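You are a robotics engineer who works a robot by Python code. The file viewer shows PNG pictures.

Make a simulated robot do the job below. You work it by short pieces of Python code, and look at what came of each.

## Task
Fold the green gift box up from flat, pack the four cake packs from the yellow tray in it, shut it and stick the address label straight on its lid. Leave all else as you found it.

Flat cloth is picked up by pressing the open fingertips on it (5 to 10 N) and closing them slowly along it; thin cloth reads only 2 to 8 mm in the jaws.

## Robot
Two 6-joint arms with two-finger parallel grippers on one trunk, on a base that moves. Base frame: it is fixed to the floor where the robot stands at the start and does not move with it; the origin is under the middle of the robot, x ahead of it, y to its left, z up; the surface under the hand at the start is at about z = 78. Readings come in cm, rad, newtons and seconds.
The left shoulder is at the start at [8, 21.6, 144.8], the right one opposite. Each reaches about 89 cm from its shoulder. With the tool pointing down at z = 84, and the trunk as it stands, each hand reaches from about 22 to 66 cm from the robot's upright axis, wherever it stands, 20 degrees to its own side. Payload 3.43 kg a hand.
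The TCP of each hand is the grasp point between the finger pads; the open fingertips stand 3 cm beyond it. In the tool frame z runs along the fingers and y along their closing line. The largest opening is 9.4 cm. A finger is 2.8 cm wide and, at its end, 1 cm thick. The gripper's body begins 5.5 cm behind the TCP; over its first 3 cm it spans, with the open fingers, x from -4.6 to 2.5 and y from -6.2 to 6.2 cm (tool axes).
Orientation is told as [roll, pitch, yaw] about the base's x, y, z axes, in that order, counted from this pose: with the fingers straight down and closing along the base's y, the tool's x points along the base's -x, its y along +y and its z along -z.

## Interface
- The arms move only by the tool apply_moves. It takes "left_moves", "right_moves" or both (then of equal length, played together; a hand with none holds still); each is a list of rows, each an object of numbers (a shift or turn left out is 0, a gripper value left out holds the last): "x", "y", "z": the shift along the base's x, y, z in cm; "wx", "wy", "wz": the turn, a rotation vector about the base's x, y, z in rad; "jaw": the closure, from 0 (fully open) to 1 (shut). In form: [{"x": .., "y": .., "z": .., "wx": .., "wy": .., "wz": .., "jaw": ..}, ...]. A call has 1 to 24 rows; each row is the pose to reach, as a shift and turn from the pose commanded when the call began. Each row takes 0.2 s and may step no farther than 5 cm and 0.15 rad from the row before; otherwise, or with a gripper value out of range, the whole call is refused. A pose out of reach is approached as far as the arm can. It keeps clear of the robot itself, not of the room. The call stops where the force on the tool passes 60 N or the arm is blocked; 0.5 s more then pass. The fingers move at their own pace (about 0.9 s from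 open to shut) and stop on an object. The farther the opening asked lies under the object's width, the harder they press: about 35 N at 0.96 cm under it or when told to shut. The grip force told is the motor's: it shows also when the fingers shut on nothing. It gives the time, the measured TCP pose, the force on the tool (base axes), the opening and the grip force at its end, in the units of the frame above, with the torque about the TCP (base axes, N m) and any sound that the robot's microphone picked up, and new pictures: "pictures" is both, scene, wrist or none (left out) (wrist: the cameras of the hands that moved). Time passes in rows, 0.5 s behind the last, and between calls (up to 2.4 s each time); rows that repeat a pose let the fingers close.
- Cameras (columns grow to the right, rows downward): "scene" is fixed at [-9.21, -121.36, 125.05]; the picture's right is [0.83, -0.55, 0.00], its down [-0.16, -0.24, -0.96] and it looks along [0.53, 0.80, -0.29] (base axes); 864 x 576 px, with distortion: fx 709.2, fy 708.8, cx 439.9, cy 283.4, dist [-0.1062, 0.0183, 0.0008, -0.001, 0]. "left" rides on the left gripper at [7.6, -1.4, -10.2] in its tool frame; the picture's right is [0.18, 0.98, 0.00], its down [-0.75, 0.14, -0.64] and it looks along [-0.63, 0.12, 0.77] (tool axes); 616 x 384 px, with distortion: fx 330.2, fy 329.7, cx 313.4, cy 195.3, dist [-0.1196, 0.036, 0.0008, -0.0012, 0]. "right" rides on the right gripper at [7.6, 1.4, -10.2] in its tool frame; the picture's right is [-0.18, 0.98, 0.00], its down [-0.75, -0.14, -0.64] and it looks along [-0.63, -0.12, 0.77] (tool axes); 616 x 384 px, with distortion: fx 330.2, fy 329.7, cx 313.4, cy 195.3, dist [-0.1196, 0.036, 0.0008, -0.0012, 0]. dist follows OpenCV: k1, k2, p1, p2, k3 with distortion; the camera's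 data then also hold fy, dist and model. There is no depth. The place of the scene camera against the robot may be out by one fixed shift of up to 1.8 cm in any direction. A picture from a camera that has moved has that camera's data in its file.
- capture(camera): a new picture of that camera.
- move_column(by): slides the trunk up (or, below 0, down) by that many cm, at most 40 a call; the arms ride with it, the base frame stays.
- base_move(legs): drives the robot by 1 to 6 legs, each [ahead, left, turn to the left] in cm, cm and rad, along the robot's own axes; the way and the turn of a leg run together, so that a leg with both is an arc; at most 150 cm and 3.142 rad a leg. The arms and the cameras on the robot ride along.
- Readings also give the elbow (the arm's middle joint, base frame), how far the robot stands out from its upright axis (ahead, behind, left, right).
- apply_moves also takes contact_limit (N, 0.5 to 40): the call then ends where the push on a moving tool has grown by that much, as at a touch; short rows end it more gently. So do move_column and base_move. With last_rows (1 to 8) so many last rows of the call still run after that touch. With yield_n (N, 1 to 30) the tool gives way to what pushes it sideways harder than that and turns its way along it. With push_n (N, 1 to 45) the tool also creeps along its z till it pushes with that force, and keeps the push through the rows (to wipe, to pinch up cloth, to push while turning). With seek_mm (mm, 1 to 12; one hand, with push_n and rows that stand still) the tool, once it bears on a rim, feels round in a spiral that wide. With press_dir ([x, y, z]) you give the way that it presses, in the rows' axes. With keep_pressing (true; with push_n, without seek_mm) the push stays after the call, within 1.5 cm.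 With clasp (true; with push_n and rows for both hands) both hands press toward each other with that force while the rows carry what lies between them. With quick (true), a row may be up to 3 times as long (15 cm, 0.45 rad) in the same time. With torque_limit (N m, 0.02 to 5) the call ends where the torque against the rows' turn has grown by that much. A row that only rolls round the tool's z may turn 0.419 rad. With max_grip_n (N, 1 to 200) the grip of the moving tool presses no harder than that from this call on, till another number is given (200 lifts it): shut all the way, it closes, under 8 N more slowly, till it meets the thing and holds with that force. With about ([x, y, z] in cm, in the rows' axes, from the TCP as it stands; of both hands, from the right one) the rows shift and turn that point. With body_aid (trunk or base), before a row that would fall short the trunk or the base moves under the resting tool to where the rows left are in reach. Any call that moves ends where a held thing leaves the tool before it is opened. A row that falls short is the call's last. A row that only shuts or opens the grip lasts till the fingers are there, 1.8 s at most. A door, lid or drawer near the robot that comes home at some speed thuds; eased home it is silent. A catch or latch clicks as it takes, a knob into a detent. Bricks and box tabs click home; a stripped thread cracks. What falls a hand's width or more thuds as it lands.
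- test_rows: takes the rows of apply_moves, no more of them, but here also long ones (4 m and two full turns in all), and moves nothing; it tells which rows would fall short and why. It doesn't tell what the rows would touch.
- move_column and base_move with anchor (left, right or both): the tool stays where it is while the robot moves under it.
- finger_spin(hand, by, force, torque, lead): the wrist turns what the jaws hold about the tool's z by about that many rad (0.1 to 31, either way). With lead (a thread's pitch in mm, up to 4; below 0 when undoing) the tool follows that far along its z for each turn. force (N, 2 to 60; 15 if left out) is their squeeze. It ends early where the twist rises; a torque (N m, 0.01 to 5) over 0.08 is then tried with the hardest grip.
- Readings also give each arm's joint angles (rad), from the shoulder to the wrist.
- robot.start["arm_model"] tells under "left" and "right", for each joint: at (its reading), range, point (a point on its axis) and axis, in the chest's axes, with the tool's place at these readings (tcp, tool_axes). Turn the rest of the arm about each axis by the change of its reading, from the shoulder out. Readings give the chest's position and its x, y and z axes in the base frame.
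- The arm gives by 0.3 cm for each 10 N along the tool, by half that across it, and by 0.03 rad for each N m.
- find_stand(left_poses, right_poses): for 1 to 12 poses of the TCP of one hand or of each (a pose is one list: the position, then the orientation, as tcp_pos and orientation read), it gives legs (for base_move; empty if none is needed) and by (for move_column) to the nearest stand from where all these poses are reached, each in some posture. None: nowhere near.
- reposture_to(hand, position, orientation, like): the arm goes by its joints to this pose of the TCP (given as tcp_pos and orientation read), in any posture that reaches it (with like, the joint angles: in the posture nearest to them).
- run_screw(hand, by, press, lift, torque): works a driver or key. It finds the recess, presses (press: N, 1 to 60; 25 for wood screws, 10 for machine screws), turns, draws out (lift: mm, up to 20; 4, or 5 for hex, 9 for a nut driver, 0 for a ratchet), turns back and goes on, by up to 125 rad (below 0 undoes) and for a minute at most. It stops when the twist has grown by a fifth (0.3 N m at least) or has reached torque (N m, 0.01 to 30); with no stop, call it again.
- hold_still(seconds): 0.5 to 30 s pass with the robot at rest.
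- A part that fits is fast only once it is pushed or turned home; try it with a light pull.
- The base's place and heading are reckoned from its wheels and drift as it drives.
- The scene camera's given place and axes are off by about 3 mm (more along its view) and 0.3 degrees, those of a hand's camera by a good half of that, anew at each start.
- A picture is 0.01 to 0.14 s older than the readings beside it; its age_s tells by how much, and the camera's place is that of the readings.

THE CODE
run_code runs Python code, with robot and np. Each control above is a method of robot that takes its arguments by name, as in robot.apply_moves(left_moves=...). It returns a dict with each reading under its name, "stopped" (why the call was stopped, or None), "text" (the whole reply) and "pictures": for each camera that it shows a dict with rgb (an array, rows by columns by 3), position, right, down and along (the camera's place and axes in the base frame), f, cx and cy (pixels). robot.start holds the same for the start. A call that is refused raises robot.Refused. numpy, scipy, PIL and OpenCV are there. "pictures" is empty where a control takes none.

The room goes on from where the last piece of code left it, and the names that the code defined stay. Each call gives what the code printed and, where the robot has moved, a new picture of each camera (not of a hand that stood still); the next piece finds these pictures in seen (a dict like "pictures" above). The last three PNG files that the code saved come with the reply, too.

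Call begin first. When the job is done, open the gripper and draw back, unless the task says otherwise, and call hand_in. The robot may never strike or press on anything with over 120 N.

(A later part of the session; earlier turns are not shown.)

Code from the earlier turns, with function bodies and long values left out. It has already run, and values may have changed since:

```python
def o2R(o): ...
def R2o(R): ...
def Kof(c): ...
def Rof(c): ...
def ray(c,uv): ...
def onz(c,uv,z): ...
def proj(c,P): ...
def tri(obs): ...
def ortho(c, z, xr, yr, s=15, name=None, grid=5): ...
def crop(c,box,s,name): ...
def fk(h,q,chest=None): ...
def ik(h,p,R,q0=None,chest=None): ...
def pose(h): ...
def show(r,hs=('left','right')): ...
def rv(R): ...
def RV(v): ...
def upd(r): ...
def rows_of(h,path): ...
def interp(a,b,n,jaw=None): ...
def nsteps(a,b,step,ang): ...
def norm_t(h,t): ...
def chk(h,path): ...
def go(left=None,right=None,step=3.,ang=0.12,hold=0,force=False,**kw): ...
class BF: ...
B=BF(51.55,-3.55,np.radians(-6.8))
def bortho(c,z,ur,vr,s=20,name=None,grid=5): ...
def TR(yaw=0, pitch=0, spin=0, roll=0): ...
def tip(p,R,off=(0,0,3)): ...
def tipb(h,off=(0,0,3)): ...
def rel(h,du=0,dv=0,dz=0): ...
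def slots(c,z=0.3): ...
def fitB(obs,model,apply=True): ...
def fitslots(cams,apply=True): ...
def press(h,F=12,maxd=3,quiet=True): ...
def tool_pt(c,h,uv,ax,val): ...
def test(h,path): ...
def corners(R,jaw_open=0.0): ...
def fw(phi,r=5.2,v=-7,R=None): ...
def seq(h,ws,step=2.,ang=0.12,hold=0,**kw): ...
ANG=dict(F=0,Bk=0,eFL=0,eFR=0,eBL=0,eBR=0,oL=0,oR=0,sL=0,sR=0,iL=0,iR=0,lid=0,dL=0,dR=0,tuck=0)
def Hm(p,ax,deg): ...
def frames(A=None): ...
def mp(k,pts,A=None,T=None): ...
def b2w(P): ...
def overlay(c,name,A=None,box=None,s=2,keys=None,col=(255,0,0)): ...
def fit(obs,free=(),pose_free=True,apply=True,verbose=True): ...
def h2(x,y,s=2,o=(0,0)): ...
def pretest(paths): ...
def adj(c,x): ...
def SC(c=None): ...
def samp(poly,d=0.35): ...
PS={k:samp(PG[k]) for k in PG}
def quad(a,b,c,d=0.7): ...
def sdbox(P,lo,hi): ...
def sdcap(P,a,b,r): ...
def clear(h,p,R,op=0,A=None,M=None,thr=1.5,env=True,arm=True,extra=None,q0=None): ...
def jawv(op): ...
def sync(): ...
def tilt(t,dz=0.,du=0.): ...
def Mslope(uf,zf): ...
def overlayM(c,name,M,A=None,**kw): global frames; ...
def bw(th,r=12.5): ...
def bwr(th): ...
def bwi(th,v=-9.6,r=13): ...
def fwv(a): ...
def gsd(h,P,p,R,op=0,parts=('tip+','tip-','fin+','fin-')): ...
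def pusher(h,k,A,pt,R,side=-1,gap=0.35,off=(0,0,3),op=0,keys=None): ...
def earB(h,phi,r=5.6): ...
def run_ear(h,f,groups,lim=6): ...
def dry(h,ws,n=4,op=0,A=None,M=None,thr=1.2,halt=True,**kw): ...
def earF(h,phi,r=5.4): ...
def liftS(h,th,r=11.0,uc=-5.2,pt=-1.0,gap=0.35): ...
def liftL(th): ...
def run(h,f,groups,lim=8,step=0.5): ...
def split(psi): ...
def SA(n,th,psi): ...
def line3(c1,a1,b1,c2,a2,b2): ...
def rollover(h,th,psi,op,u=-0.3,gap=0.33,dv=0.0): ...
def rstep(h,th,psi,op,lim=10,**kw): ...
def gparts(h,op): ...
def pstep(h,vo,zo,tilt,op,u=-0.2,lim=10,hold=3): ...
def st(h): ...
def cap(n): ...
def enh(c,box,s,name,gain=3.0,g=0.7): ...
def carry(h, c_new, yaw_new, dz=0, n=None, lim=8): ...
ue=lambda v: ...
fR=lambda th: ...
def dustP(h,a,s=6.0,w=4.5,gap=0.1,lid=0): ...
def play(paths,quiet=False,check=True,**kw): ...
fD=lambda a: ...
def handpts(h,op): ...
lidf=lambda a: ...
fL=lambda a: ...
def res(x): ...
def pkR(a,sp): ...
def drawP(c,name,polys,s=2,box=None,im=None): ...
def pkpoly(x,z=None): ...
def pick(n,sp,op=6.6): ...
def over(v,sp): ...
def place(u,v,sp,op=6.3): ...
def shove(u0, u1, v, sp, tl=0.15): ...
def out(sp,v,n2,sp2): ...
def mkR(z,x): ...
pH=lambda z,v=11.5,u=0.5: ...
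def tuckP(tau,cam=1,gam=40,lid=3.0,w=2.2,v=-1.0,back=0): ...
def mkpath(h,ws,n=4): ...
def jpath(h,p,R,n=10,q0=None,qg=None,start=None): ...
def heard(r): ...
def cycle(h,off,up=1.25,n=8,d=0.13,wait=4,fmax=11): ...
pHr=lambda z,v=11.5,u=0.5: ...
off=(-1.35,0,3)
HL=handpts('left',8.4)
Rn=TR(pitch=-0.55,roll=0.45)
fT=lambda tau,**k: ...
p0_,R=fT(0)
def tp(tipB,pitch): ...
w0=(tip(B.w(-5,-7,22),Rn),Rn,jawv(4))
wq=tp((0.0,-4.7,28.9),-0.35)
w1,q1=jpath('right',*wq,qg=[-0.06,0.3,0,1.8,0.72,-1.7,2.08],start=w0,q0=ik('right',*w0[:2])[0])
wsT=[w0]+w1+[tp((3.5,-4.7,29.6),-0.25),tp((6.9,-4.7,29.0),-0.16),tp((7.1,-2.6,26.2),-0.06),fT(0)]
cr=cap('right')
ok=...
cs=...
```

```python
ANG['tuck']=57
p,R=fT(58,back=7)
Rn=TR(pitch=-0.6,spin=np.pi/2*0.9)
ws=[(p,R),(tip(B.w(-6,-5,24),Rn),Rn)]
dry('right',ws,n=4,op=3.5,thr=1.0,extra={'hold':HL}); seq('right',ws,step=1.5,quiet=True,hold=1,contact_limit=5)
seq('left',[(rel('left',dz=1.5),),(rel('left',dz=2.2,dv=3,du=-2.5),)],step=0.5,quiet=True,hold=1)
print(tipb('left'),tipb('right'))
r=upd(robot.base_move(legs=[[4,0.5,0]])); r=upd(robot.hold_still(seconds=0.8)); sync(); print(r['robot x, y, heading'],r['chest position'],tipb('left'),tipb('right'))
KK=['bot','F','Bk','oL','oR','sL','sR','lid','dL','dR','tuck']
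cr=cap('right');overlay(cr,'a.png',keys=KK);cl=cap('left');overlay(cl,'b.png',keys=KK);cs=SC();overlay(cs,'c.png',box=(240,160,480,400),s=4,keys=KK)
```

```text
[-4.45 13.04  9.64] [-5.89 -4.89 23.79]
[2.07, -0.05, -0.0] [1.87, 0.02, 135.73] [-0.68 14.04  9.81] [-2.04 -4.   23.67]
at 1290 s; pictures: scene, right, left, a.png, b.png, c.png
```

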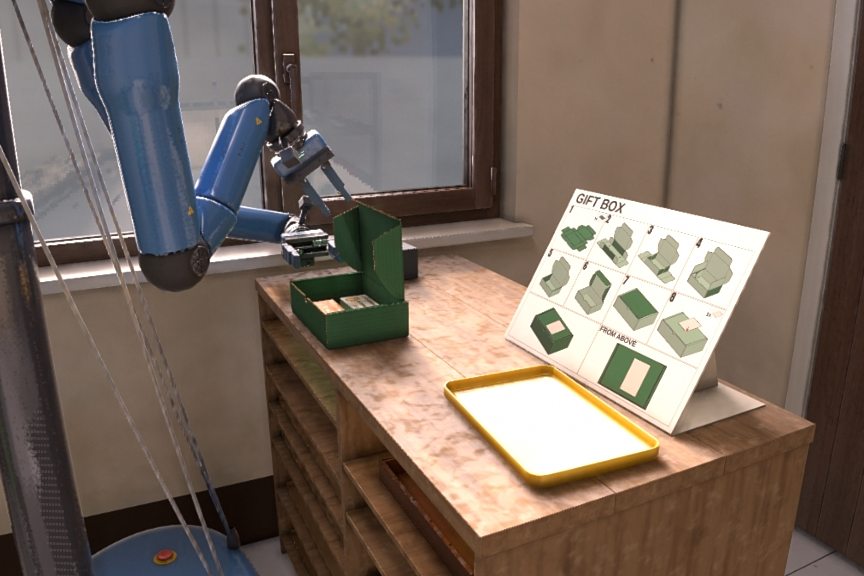

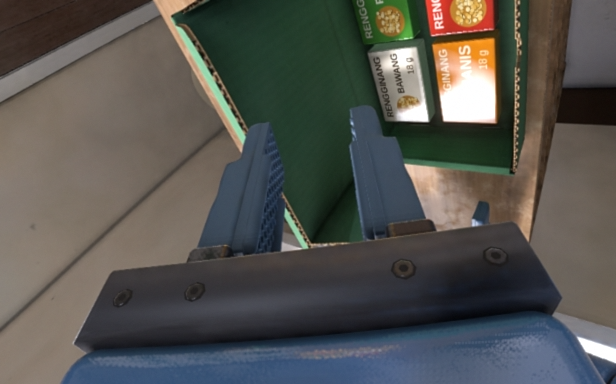

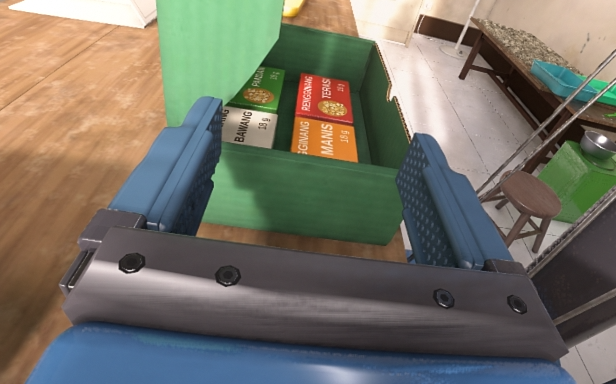

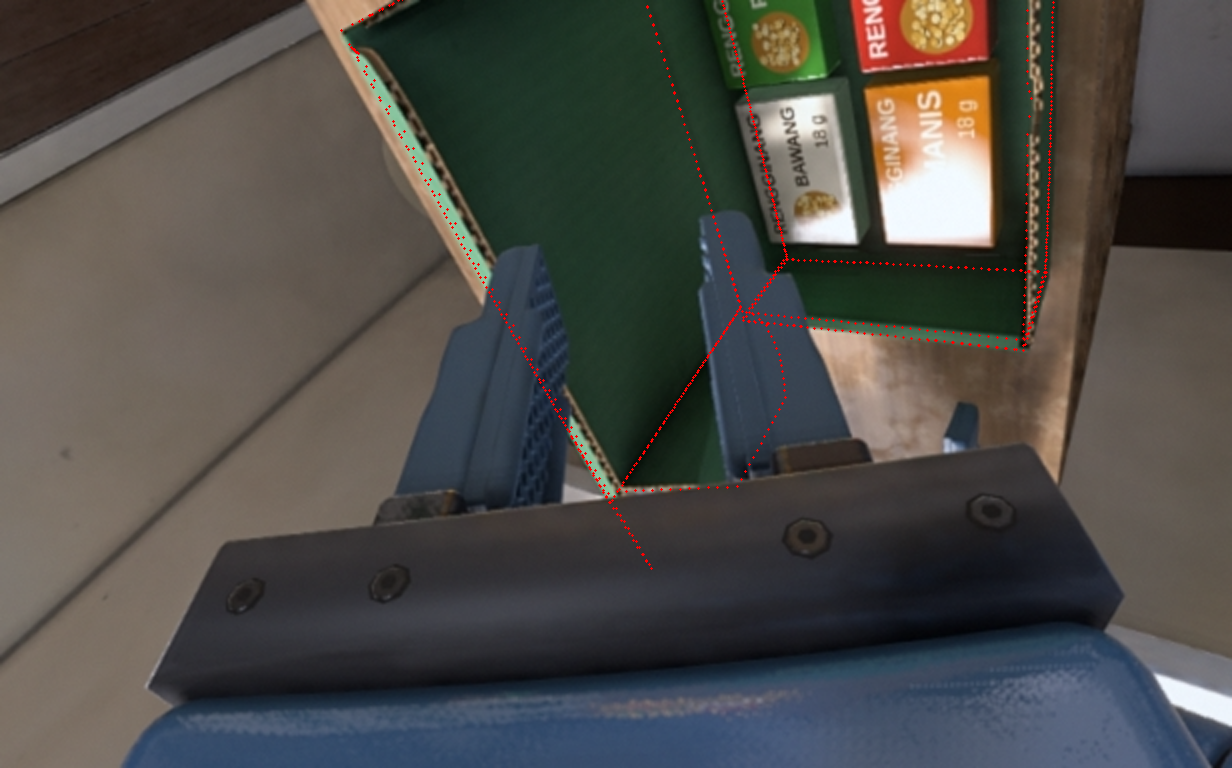

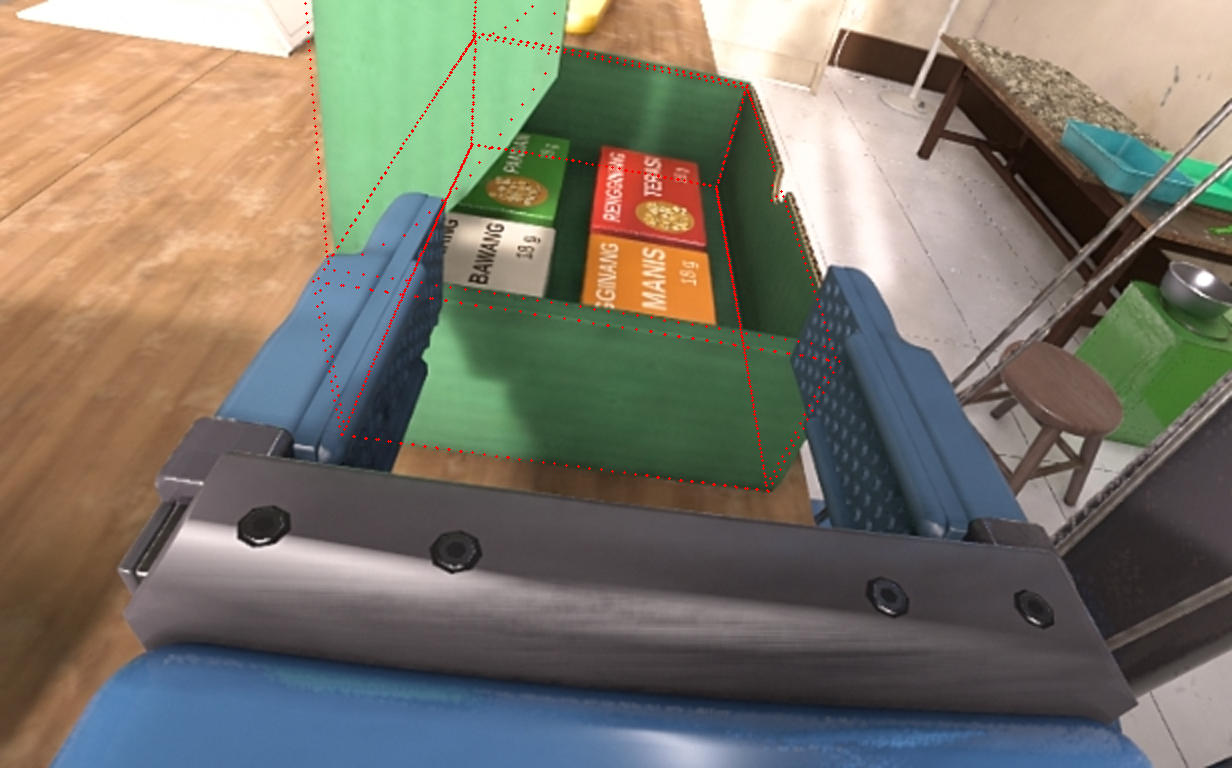

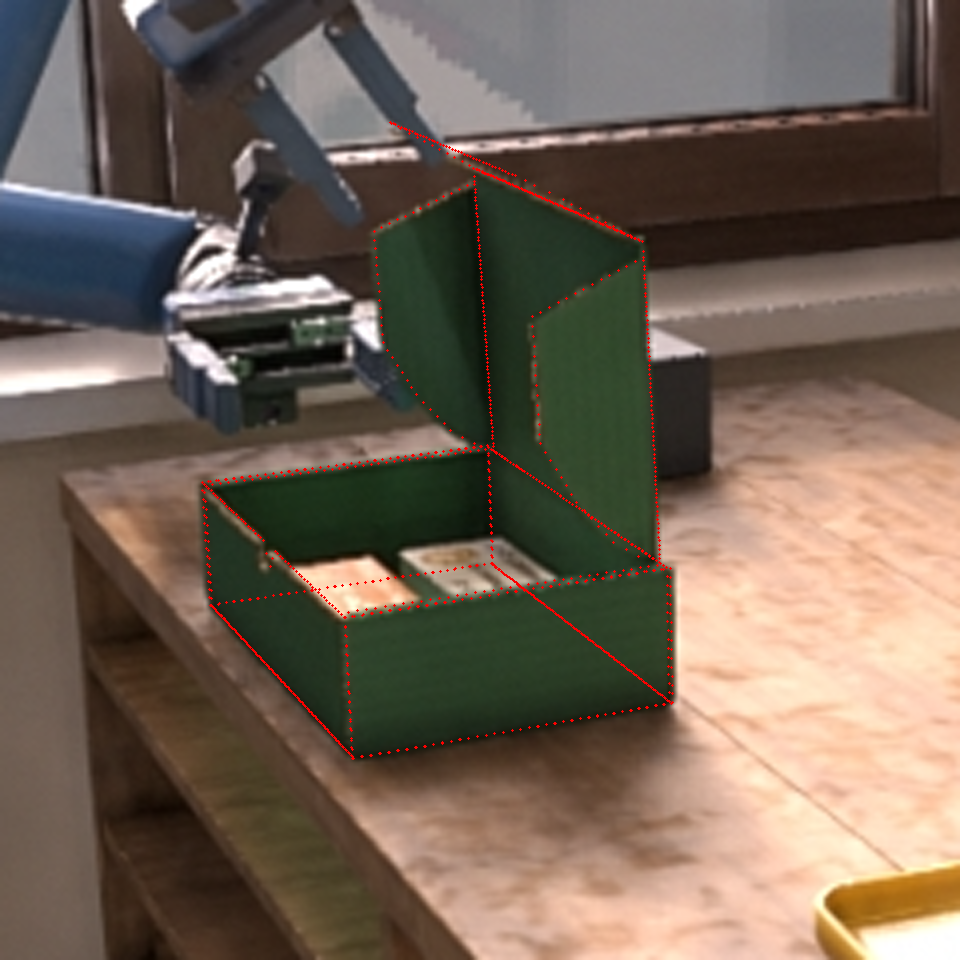

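```python
a=np.radians(90); RH=mkR([0,-np.sin(a),-np.cos(a)],[0,0,1])
print(ik('left',pH(6.3,11.15,1.0),RH))
r=seq('left',[(pH(7.6,12.2,1.0),RH),(pH(7.1,11.15,1.0),RH)],step=0.5,ang=0.04,quiet=True,hold=2,contact_limit=3); print(tipb('left',off))
e=tipb('left',off)[1]-11.12
go(left=(rel('left',dv=-e,dz=-0.15),),hold=1,quiet=True)
for i in range(10):
    r=go(left=(rel('left',dz=-0.15),),hold=2,quiet=True); print(tipb('left',off),r['left_mean force'],r['left_moment'])
    if r['left_mean force'][2]>11.5: break
HL=handpts('left',8.4)
def closeP(phi,tau,a,w=None,pitch=None,op=None,v=-2.0,sink=0.0):
    A={'lid':phi,'tuck':tau}; T=frames(A)
    nL=-T['lid'][:3,2]; nT=-T['tuck'][:3,2]
    Pb=mp('lid',[(29.2-a,v)],T=T)[0]+nL*(0.1-sink)
    if w is not None:
        Pf=mp('tuck',[(29.2+w,v)],T=T)[0]+nT*(0.1-sink)
        d=Pf-Pb; op=np.linalg.norm(d); pitch=-np.arctan2(-d[2],-d[0])
    R=TR(pitch=pitch,spin=np.pi/2)
    p=tip(B.w(*Pb),R,(0,-op/2,3))
    if w is None:
        P=b2w(mp('lid',PS['lid'],T=T)); n=B.R@nL; dd=3.0
        for i in range(60):
            s=gsd('right',P,p+n*dd,R,op,('tip-','fin-'))-(0.1-sink)
            if s<0.01 or dd<=0: break
            dd=max(0,dd-max(0.9*s,0.01))
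        p=p+n*dd
    return p,R,op,A,pitch
plan1=[(2.1,57,1.8,None,-0.3,9.0),(10,57,1.8,None,-0.3,9.0),(20,57,1.9,None,-0.25,9.0),(30,57,2.1,None,-0.17,9.0),(40,57,2.4,None,-0.05,9.0),(48,57,2.8,None,0.06,8.0)]
plan2=[(50,57,3.0,4.3),(52,70,3.2,4.15),(54,83,3.4,4.0),(56,95,3.6,3.8),(58,105,3.8,3.6),(61,110,4.0,3.4),(65,110,4.0,3.2),(69,110,4,3.0),(73,110,4,2.7)]
q=None
for a_ in plan1+plan2:
    p,R,op,A,pt=closeP(*a_); q,e=ik('right',p,R,q)
    print(a_[:2],round(op,1),round(pt,2),B.b(p+R@[0,0,3]).round(1),q.round(2),round(e,1),clear('right',p,R,op,A,thr=1.0,q0=q,extra={'hold':HL}),mp('tuck',[(35.1,0)],T=frames(A))[0][[0,2]].round(1))
```

```text
(array([ 0.21,  0.4 ,  0.  ,  0.69,  1.41, -1.87,  1.06]), np.float64(3.5080804780263124e-11))
[ 0.85 11.16  7.09]
[ 1.03 11.22  6.82] [-0.13, 0.33, 0.53] [0.01, -0.01, -0.01]
[ 0.98 11.25  6.67] [-0.52, -0.25, 5.55] [-0.16, 0.09, 0.01]
[ 0.98 11.25  6.66] [-0.22, -0.04, 9.26] [-0.26, 0.15, -0.01]
[ 0.98 11.21  6.65] [0.16, 0.47, 12.37] [-0.28, 0.21, 0.02]
(2.1, 57) 9.0 -0.3 [ 3.5 -2.  18.5] [-0.46  0.21  0.    2.07 -0.18 -2.01 -1.09] 0.3 {'lid': (0.11, 'tip-'), 'tuck': (0.11, 'tip-'), 'IK': 0.3} [ 2.  24.6]
(10, 57) 9.0 -0.3 [ 1.4 -2.  18.4] [-0.49  0.16  0.    2.13 -0.19 -2.01 -1.06] 0.5 {'lid': (0.11, 'tip-'), 'tuck': (0.11, 'tip-'), 'IK': 0.5} [-0.4 23.7]
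(20, 57) 9.0 -0.25 [-1.1 -2.  17.9] [-0.51  0.1   0.    2.17 -0.17 -2.01 -1.03] 1.4 {'lid': (0.11, 'tip-'), 'tuck': (0.29, 'tip-'), 'IK': 1.4} [-3.2 22. ]
(30, 57) 9.0 -0.17 [-3.2 -2.  17.1] [-0.52  0.06  0.    2.18 -0.12 -2.01 -1.  ] 2.3 {'lid': (0.1, 'tip-'), 'tuck': (0.82, 'tip-'), 'IK': 2.3} [-5.8 19.9]
(40, 57) 9.0 -0.05 [-4.9 -2.  16.1] [-0.5   0.04  0.    2.16 -0.04 -2.01 -0.97] 3.6 {'lid': (0.11, 'tip-'), 'IK': 3.6} [-7.9 17.4]
(48, 57) 8.0 0.06 [-5.4 -2.  15.1] [-0.46  0.04  0.    2.11  0.04 -2.01 -0.96] 4.6 {'lid': (0.1, 'tip-'), 'tuck': (0.25, 'tip+'), 'IK': 4.6} [-9.2 15.1]
(50, 57) 6.5 0.11 [-4.8 -2.  14.7] [-0.44  0.07  0.    2.06  0.07 -2.01 -0.97] 5.0 {'lid': (0.17, 'tip-'), 'tuck': (0.14, 'tip+'), 'IK': 5.0} [-9.5 14.5]
(52, 70) 6.2 -0.04 [-4.7 -2.  13.8] [-0.49  0.05  0.    2.1  -0.02 -2.01 -0.97] 2.6 {'lid': (0.11, 'tip-'), 'tuck': (0.11, 'tip+'), 'IK': 2.6} [-9.2 12.7]
(54, 83) 5.7 -0.17 [-4.5 -2.  13. ] [-0.54  0.04  0.    2.12 -0.11 -2.01 -0.97] 0.3 {'lid': (0.14, 'tip-'), 'tuck': (0.18, 'tip+'), 'IK': 0.3} [-8.5 11.1]
(56, 95) 5.1 -0.26 [-4.3 -2.  12.4] [-0.58 -0.01  0.    2.14 -0.18 -1.92 -0.95] 0.0 {'lid': (0.14, 'tip-'), 'tuck': (0.11, 'tip+')} [-7.7  9.8]
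(58, 105) 4.7 -0.32 [-4.  -2.  11.9] [-0.6  -0.04  0.    2.14 -0.22 -1.85 -0.94] 0.0 {'lid': (0.11, 'tip-'), 'tuck': (0.14, 'tip+')} [-6.8  8.9]
(61, 110) 4.4 -0.34 [-4.1 -2.  11.3] [-0.61 -0.06  0.    2.14 -0.23 -1.81 -0.93] 0.0 {'lid': (0.17, 'tip-'), 'tuck': (0.14, 'tip+')} [-6.4  8. ]
(65, 110) 4.3 -0.37 [-4.3 -2.  10.5] [-0.63 -0.09  0.    2.13 -0.26 -1.76 -0.9 ] 0.0 {'lid': (0.18, 'tip-'), 'tuck': (0.11, 'tip+')} [-6.5  7.1]
(69, 110) 4.3 -0.4 [-4.6 -2.   9.8] [-0.65 -0.12  0.    2.13 -0.28 -1.71 -0.88] 0.0 {'lid': (0.18, 'tip-'), 'tuck': (0.17, 'tip+')} [-6.5  6.1]
(73, 110) 4.1 -0.4 [-4.8 -2.   9.1] [-0.66 -0.13  0.    2.12 -0.28 -1.69 -0.87] 0.0 {'lid': (0.18, 'tip-'), 'tuck': (0.14, 'tip+')} [-6.4  5.1]
at 1295 s; pictures: scene, left
```

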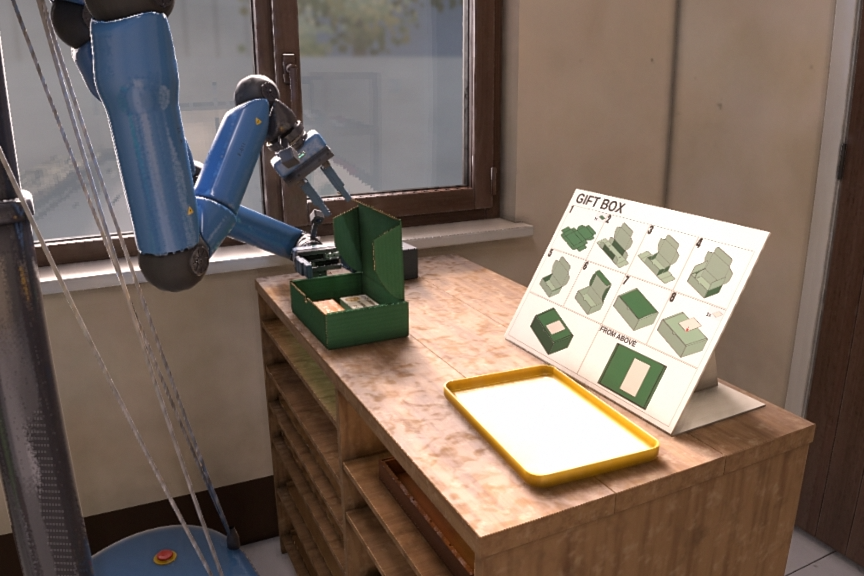

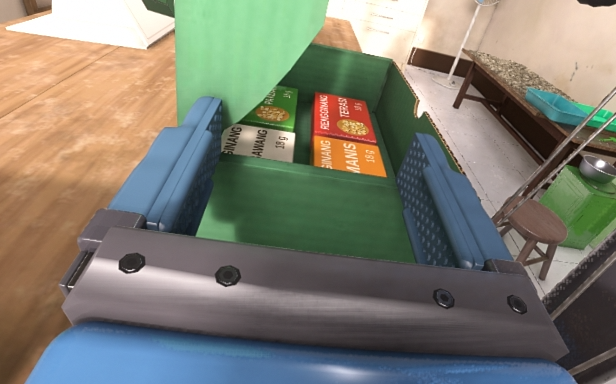

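```python
def closeP(phi,tau,a,w=None,pitch=None,op=None,v=1.0,sink=0.0,roll=0.22):
    A={'lid':phi,'tuck':tau}; T=frames(A)
    nL=-T['lid'][:3,2]; nT=-T['tuck'][:3,2]
    Pb=mp('lid',[(29.2-a,v)],T=T)[0]+nL*(0.1-sink)
    if w is not None:
        Pf=mp('tuck',[(29.2+w,v)],T=T)[0]+nT*(0.1-sink)
        d=Pf-Pb; op=np.linalg.norm(d); pitch=-np.arctan2(-d[2],-d[0])
    R=TR(pitch=pitch,spin=np.pi/2,roll=roll)
    p=tip(B.w(*Pb),R,(1.35,-op/2,3))
    if w is None:
        P=b2w(mp('lid',PS['lid'],T=T)); n=B.R@nL; dd=3.0
        for i in range(60):
            s=gsd('right',P,p+n*dd,R,op,('tip-','fin-'))-(0.1-sink)
            if s<0.01 or dd<=0: break
            dd=max(0,dd-max(0.9*s,0.01))
        p=p+n*dd
    return p,R,op,A,pitch
plan1=[(2.1,57,2.2,None,-0.36,9.0),(10,57,2.2,None,-0.36,9.0),(20,57,2.2,None,-0.36,9.0),(30,57,2.2,None,-0.33,9.0),(40,57,2.2,None,-0.28,9.0),(50,57,2.2,None,-0.22,9.0),(58,57,2.2,None,-0.14,9.0),(58,57,2.2,None,-0.12,7.0)]
plan2=[(58,57,2.2,4.4),(58.5,68,2.4,4.25),(59,80,2.7,4.1),(59.5,92,3.0,3.9),(60,103,3.4,3.7),(61,111,3.7,3.5),(65,111,3.9,3.2),(69,111,4,3.0),(73,111,4,2.7)]
q=None
for a_ in plan1+plan2:
    p,R,op,A,pt=closeP(*a_); q,e=ik('right',p,R,q)
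    print(a_[:2],round(op,1),round(pt,2),B.b(p+R@[0,0,3]).round(1),q.round(2),round(e,1),clear('right',p,R,op,A,thr=1.0,q0=q,extra={'hold':HL}),mp('tuck',[(35.1,0)],T=frames(A))[0][[0,2]].round(1))
p,R,op,A,pt=closeP(*plan1[0])
Ra=TR(pitch=-0.55,spin=np.pi/2,roll=0.22)
wsC=[(tip(B.w(-3,0,25.5),Ra,(1.35,0,3)),Ra,jawv(9)),(tip(B.w(9.5,1,26.3),Ra,(1.35,-4.5,3)),Ra),(p+B.R@[0.9,0,0],R)]
dry('right',wsC,n=6,op=9,thr=1.0,halt=False)
```

```text
(2.1, 57) 9.0 -0.36 [ 3.7  2.3 18.1] [-0.45  0.17  0.    2.08 -0.   -1.83 -1.04] 0.0 {'lid': (0.1, 'tip-'), 'tuck': (0.07, 'fin-')} [ 2.  24.6]
(10, 57) 9.0 -0.36 [ 1.6  2.3 18. ] [-0.49  0.12  0.    2.14 -0.02 -1.84 -1.01] 0.0 {'lid': (0.1, 'tip-'), 'tuck': (0.1, 'tip-')} [-0.4 23.7]
(20, 57) 9.0 -0.36 [-0.9  2.3 17.4] [-0.53  0.06  0.    2.19 -0.04 -1.84 -0.97] 0.0 {'lid': (0.1, 'tip-'), 'tuck': (0.1, 'tip-')} [-3.2 22. ]
(30, 57) 9.0 -0.33 [-3.   2.3 16.6] [-0.56  0.02  0.    2.22 -0.03 -1.85 -0.94] 0.0 {'lid': (0.12, 'tip-'), 'tuck': (0.47, 'fin-')} [-5.8 19.9]
(40, 57) 9.0 -0.28 [-4.9  2.3 15.5] [-0.57 -0.01  0.    2.22 -0.01 -1.86 -0.91] 0.0 {'lid': (0.13, 'tip-'), 'tuck': (0.92, 'fin-')} [-7.9 17.4]
(50, 57) 9.0 -0.22 [-6.6  2.3 14.2] [-0.58 -0.03  0.    2.21  0.03 -1.88 -0.88] 0.0 {'lid': (0.14, 'tip-')} [-9.5 14.5]
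(58, 57) 9.0 -0.14 [-7.7  2.3 13.1] [-0.57 -0.02  0.    2.18  0.09 -1.91 -0.86] 0.0 {'lid': (0.14, 'tip-')} [-10.5  12.1]
(58, 57) 7.0 -0.12 [-6.7  2.3 13.3] [-0.54  0.01  0.    2.15  0.11 -1.93 -0.87] 0.0 {'lid': (0.14, 'tip-'), 'tuck': (0.43, 'tip+')} [-10.5  12.1]
(58, 57) 6.0 -0.12 [-6.2  2.3 13.4] [-0.53  0.02  0.    2.14  0.11 -1.94 -0.88] 0.0 {'lid': (0.14, 'tip-'), 'tuck': (0.18, 'tip+')} [-10.5  12.1]
(58.5, 68) 5.7 -0.23 [-5.9  2.3 12.9] [-0.57 -0.03  0.    2.17  0.03 -1.83 -0.89] 0.0 {'lid': (0.12, 'tip-'), 'tuck': (0.14, 'tip+')} [-9.9 10.9]
(59, 80) 5.4 -0.32 [-5.5  2.3 12.4] [-0.61 -0.08  0.    2.19 -0.05 -1.72 -0.89] 0.0 {'lid': (0.15, 'tip-'), 'tuck': (0.18, 'tip+')} [-9.1  9.9]
(59.5, 92) 5.0 -0.4 [-5.1  2.3 12.1] [-0.64 -0.12  0.    2.19 -0.1  -1.63 -0.89] 0.0 {'lid': (0.19, 'tip-'), 'tuck': (0.14, 'tip+')} [-8.1  9. ]
(60, 103) 4.6 -0.43 [-4.6  2.3 11.8] [-0.64 -0.13  0.    2.18 -0.12 -1.59 -0.89] 0.0 {'lid': (0.15, 'tip-'), 'tuck': (0.21, 'tip+')} [-7.1  8.5]
(61, 111) 4.2 -0.42 [-4.3  2.3 11.6] [-0.63 -0.12  0.    2.17 -0.11 -1.59 -0.9 ] 0.0 {'lid': (0.19, 'tip-'), 'tuck': (0.13, 'tip+')} [-6.3  8. ]
(65, 111) 4.2 -0.4 [-4.5  2.3 10.8] [-0.62 -0.12  0.    2.15 -0.09 -1.59 -0.9 ] 0.0 {'lid': (0.11, 'tip-'), 'tuck': (0.12, 'tip+')} [-6.4  7. ]
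(69, 111) 4.2 -0.41 [-4.7  2.3 10.1] [-0.63 -0.13  0.    2.14 -0.1  -1.56 -0.89] 0.0 {'lid': (0.18, 'tip-'), 'tuck': (0.17, 'tip+')} [-6.4  6.1]
(73, 111) 4.1 -0.41 [-4.9  2.3  9.4] [-0.63 -0.15  0.    2.12 -0.11 -1.53 -0.88] 0.0 {'lid': (0.18, 'tip-'), 'tuck': (0.18, 'tip+')} [-6.3  5.1]
    [ 4.61  2.32 18.14] {'lid': (0.69, 'fin-'), 'tuck': (0.69, 'fin-')}
at 1295 s; pictures: none, as the robot has not moved
```

```python
seq('right',wsC[:2],step=1.8,quiet=True,hold=1,max_grip_n=20)
r=seq('right',wsC[2:],step=0.8,quiet=True,hold=1,contact_limit=4); st('right')
def cstep(*a_,lim=8,hold=2,**k):
    p,R,op,A,pt=closeP(*a_,**k)
    r=seq('right',[(p,R,jawv(op))],step=0.45,ang=0.04,hold=hold,quiet=True,contact_limit=lim)
    print(a_[:2],'op %.2f/%.2f'%(r['right_opening'],op),'g',r['right_grip_force'],'F',B.R.T@r['right_mean force'] if 'right_mean force' in r else r['right_contact_force'],'hold',B.R.T@r.get('left_mean force',r['left_contact_force']),'STOP' if r['stopped'] else '')
    return not r['stopped']
def look(A,a='a.png',b='b.png',c='c.png'):
    global cr,cl,cs
    cr=cap('right');overlay(cr,a,A,keys=KK,s=1.7);cl=cap('left');overlay(cl,b,A,keys=KK,s=1.7);cs=SC();overlay(cs,c,A,box=(260,190,440,370),s=5,keys=['lid','tuck','dR','F'])
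for a_ in [(2.1,57,1.9,None,-0.36,9.0),(10,57,1.9,None,-0.36,9.0),(18,57,2.0,None,-0.36,9.0),(25,57,2.1,None,-0.35,9.0),(30,57,2.2,None,-0.33,9.0),(35,57,2.2,None,-0.3,9.0),(40,57,2.2,None,-0.28,9.0)]:
    if not cstep(*a_): break
look({'lid':a_[0]})
```

```text
op 9.01 g 0.0 F [-0.35  0.36 -0.2 ] M [0.04 0.   0.01] hold [ 0.47  1.07 11.6 ] out [ 8.73  2.17 20.  ] 
(2.1, 57) op 9.01/9.00 g 0.1 F [-0.04 -0.    0.2 ] hold [ 0.74  0.62 11.81] 
(10, 57) op 9.02/9.00 g 0.8 F [ 1.06 -0.31  0.77] hold [ 0.63  0.28 11.71] 
(18, 57) op 9.02/9.00 g 0.7 F [1.74 0.46 0.  ] hold [ 0.01  0.61 11.85] 
(25, 57) op 9.03/9.00 g 1.5 F [ 1.14 -0.2   2.11] hold [ 0.58  0.62 12.06] 
(30, 57) op 9.03/9.00 g 1.0 F [ 1.95 -0.15  1.  ] hold [ 0.01  0.69 11.55] 
(35, 57) op 9.02/9.00 g 0.7 F [ 1.07 -0.4   1.7 ] hold [ 0.29  0.88 11.57] 
(40, 57) op 9.03/9.00 g 0.9 F [1.94 0.3  0.79] hold [ 0.13  0.38 12.08]
at 1310 s; pictures: scene, right, a.png, b.png, c.png
```

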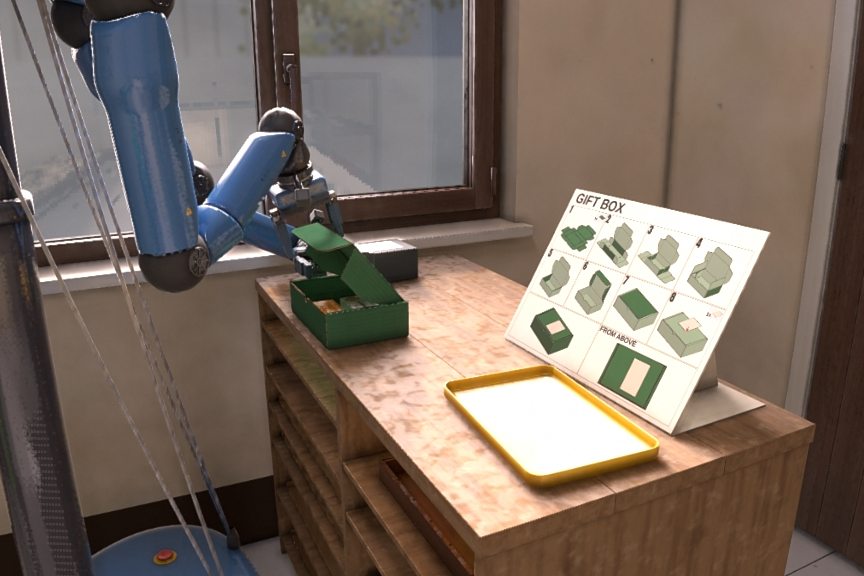

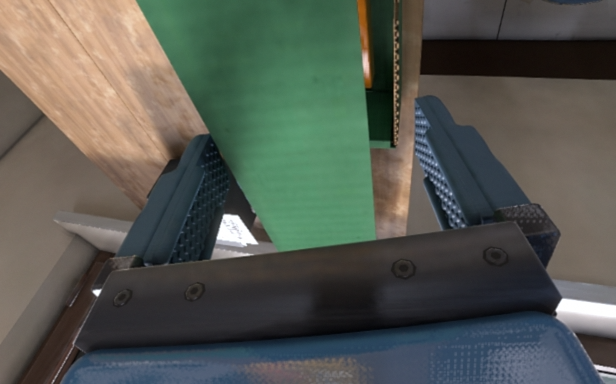

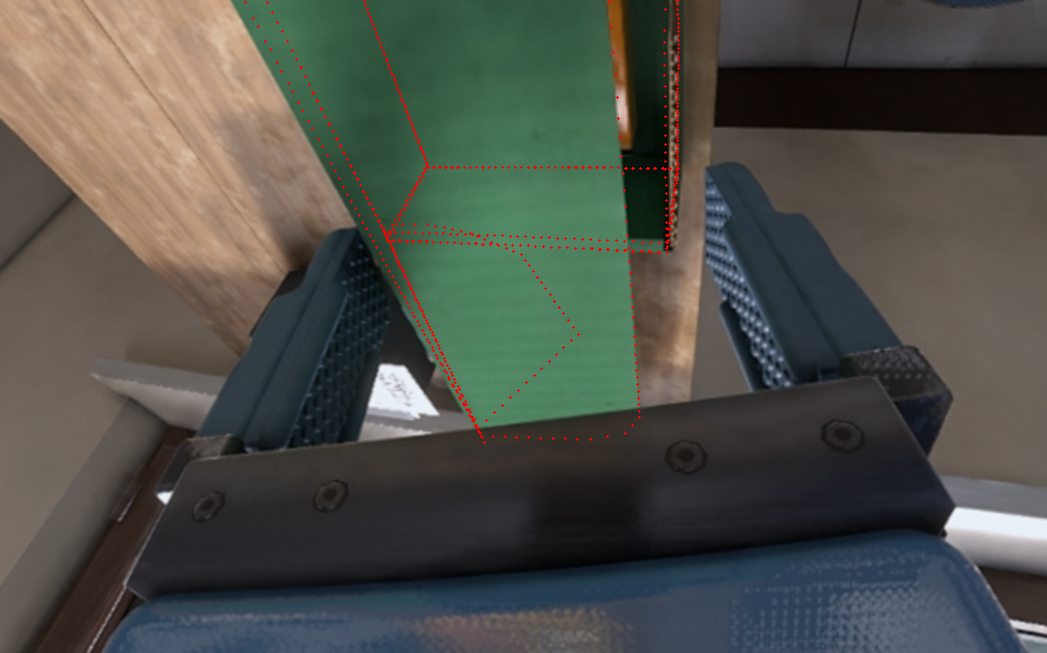

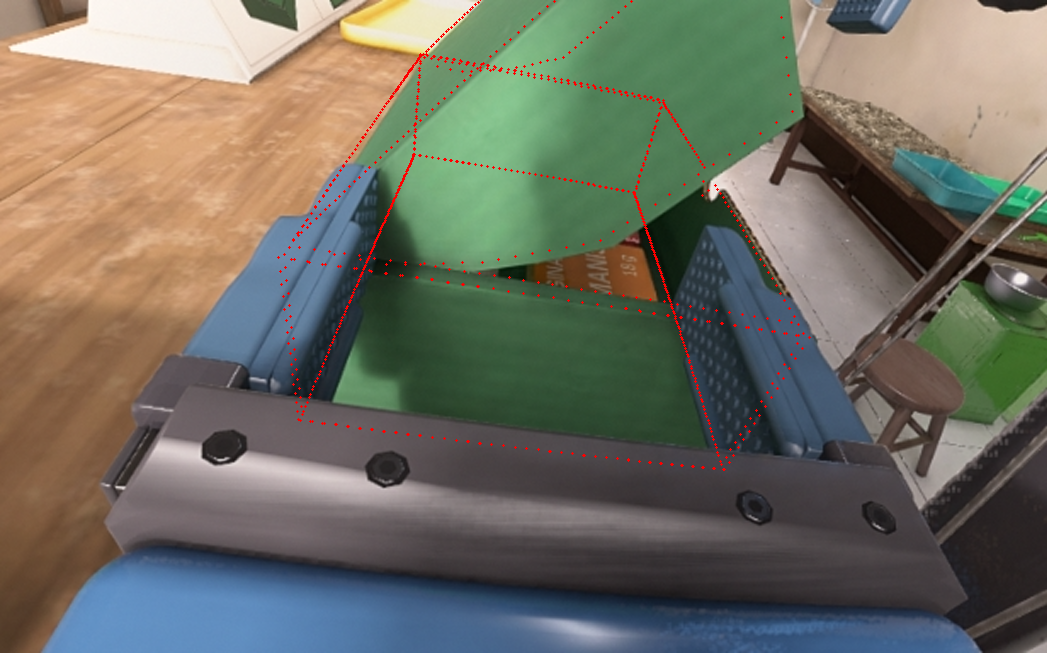

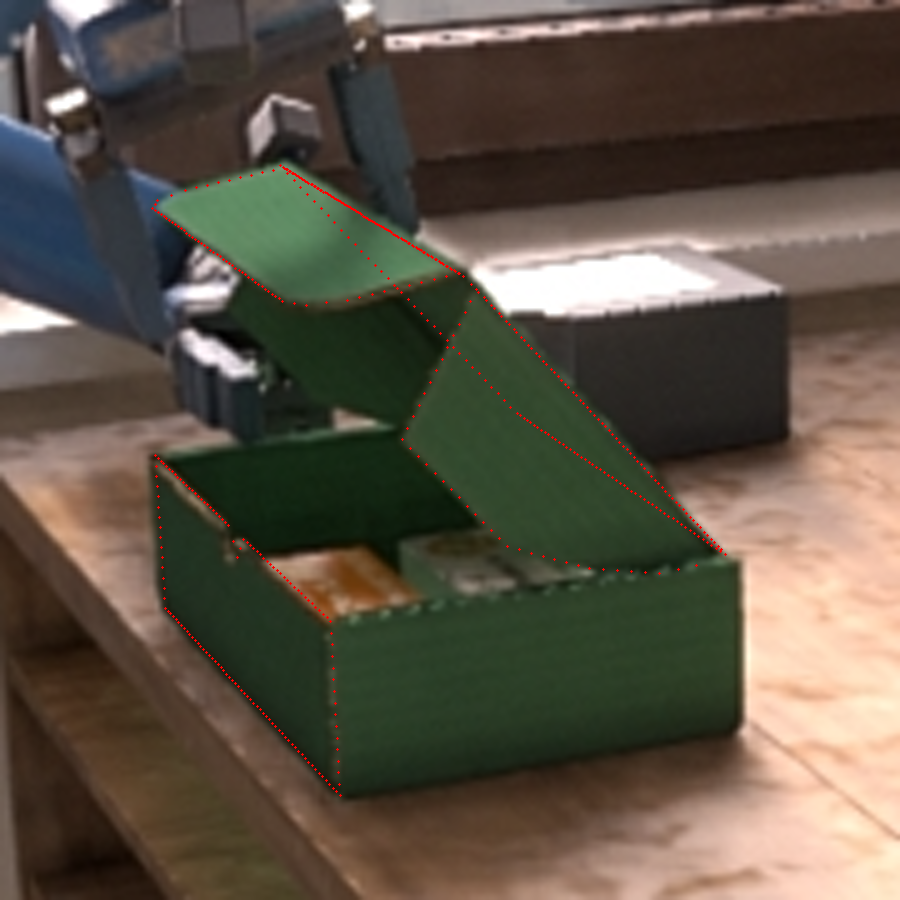

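```python
for a_ in [(44,57,2.2,None,-0.26,9.0),(48,57,2.2,None,-0.23,9.0),(52,57,2.2,None,-0.2,9.0),(55,57,2.2,None,-0.17,9.0),(58,57,2.2,None,-0.13,9.0)]:
    if not cstep(*a_,lim=5): break
look({'lid':a_[0]})
```

```text
(44, 57) op 9.03/9.00 g 1.6 F [2.16 0.88 0.51] hold [ 0.06  0.18 12.17] 
(48, 57) op 9.02/9.00 g 1.0 F [ 1.63 -0.24  0.81] hold [-0.42  1.02 11.74] 
(52, 57) op 8.99/9.00 g 0.7 F [0.84 0.27 1.68] hold [ 0.22  0.48 11.62] 
(55, 57) op 9.01/9.00 g 0.8 F [ 1.13 -0.05  1.32] hold [ 0.1   0.17 12.01] 
(58, 57) op 9.00/9.00 g 0.2 F [0.74 0.06 1.66] hold [ 0.53  0.16 11.46]
at 1315 s; pictures: scene, right, a.png, b.png, c.png
```

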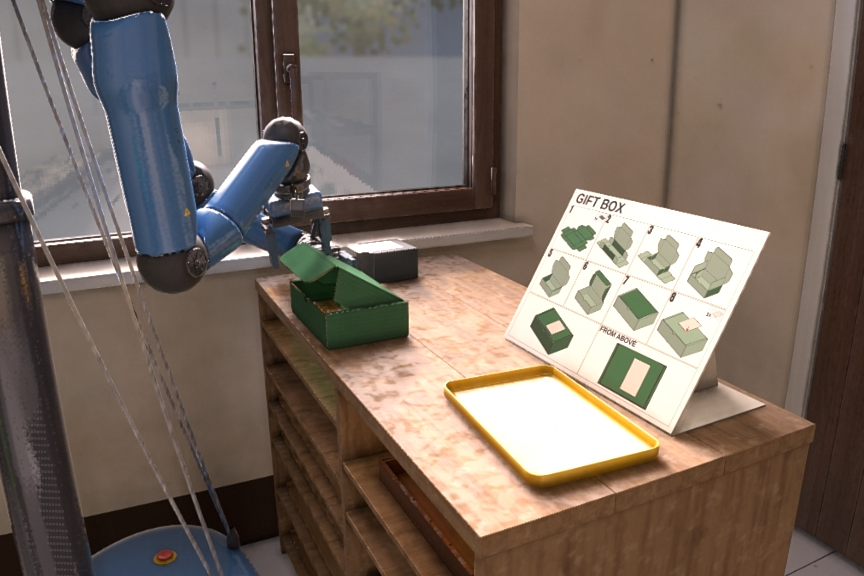

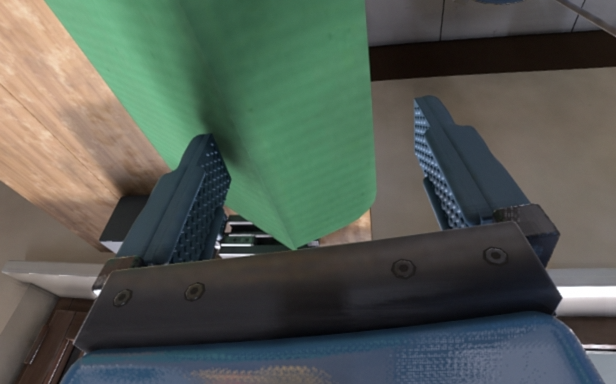

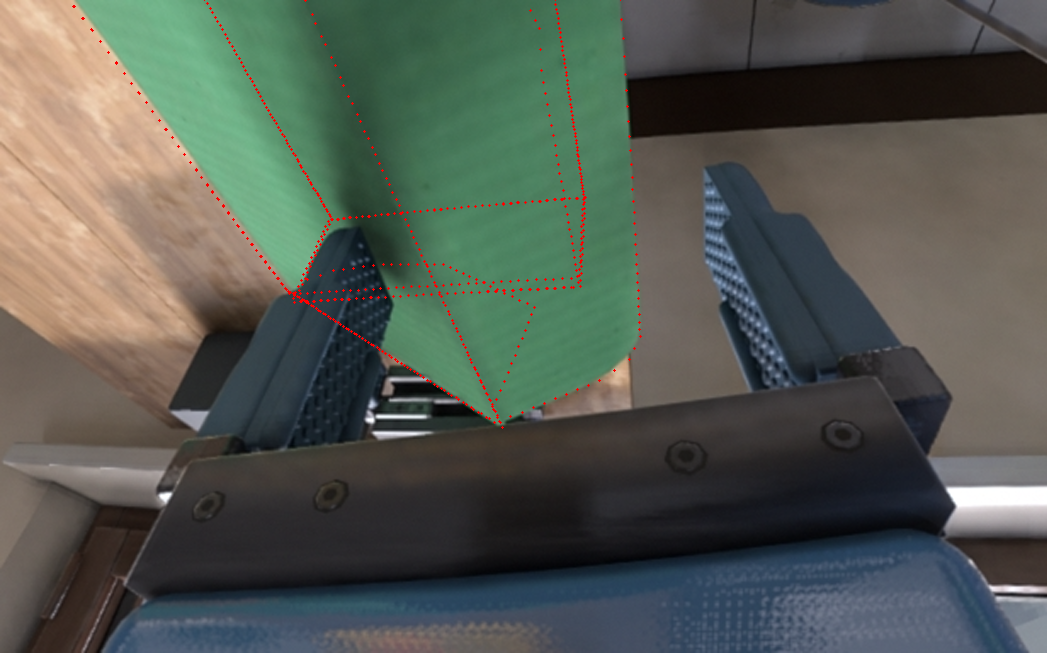

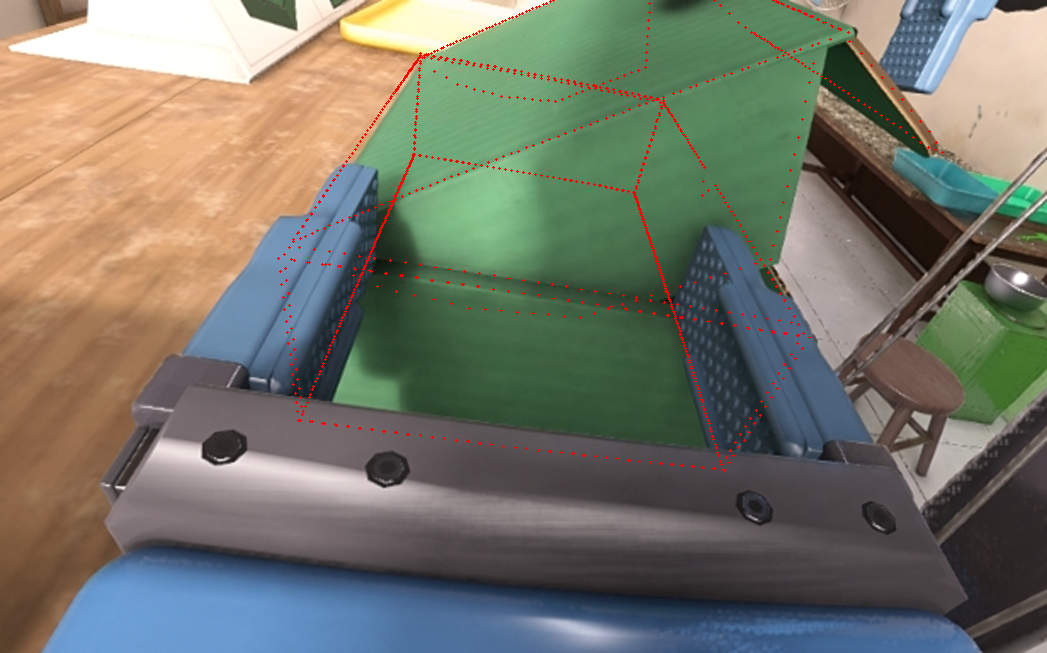

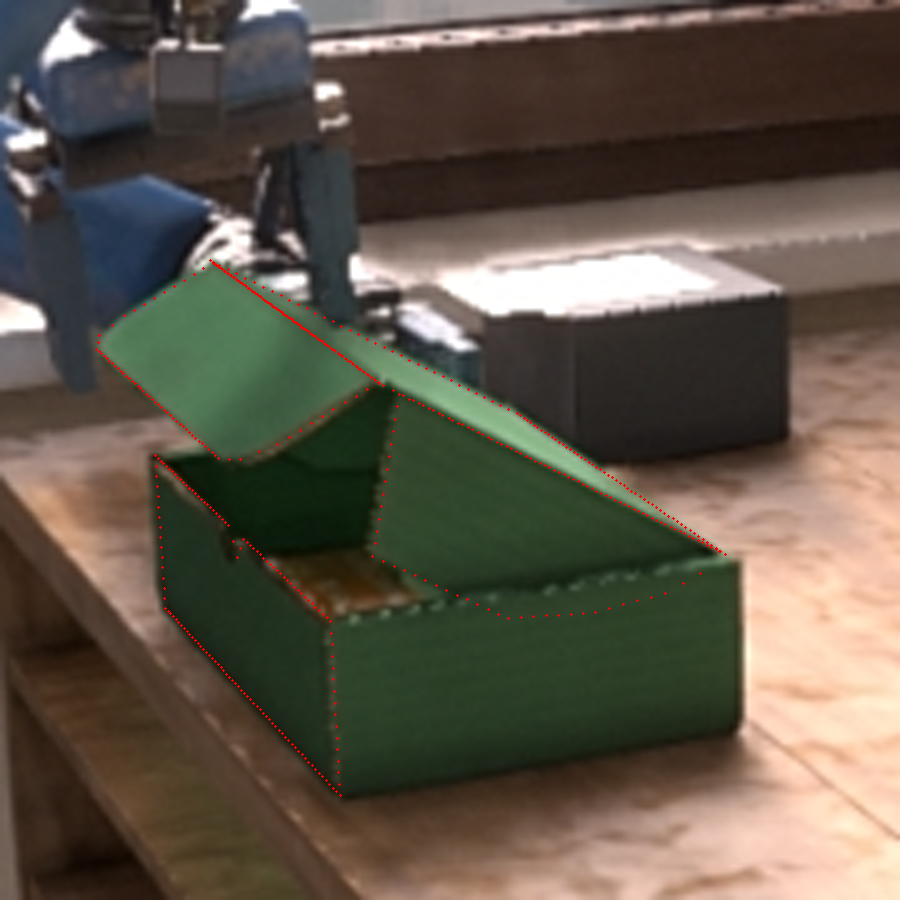

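```python
for a_ in [(58,57,2.3,None,-0.12,8.0),(58,57,2.3,None,-0.11,7.0),(58,57,2.3,4.4),(58.5,68,2.45,4.25),(59,80,2.7,4.1),(59.5,92,3.0,3.9)]:
    if not cstep(*a_,lim=8,hold=3): break
look({'lid':a_[0],'tuck':a_[1]})
```

```text
(58, 57) op 8.01/8.00 g 0.1 F [0.29 0.16 1.13] hold [ 0.47  0.38 11.86] 
(58, 57) op 7.03/7.00 g 0.8 F [0.63 0.01 0.53] hold [ 0.26  0.62 11.88] 
(58, 57) op 6.05/6.07 g 0.5 F [ 0.66 -0.14  0.87] hold [ 0.01  0.56 11.67] 
(58.5, 68) op 5.74/5.76 g 0.5 F [-0.04 -0.25  0.62] hold [ 0.56  1.04 11.28] 
(59, 80) op 5.45/5.41 g 0.0 F [-0.72  0.18  0.85] hold [ 0.44  0.27 11.53] 
(59.5, 92) op 5.02/4.98 g 1.3 F [-1.62 -0.47  1.36] hold [ 1.2   1.08 11.02]
at 1323 s; pictures: scene, right, a.png, b.png, c.png
```

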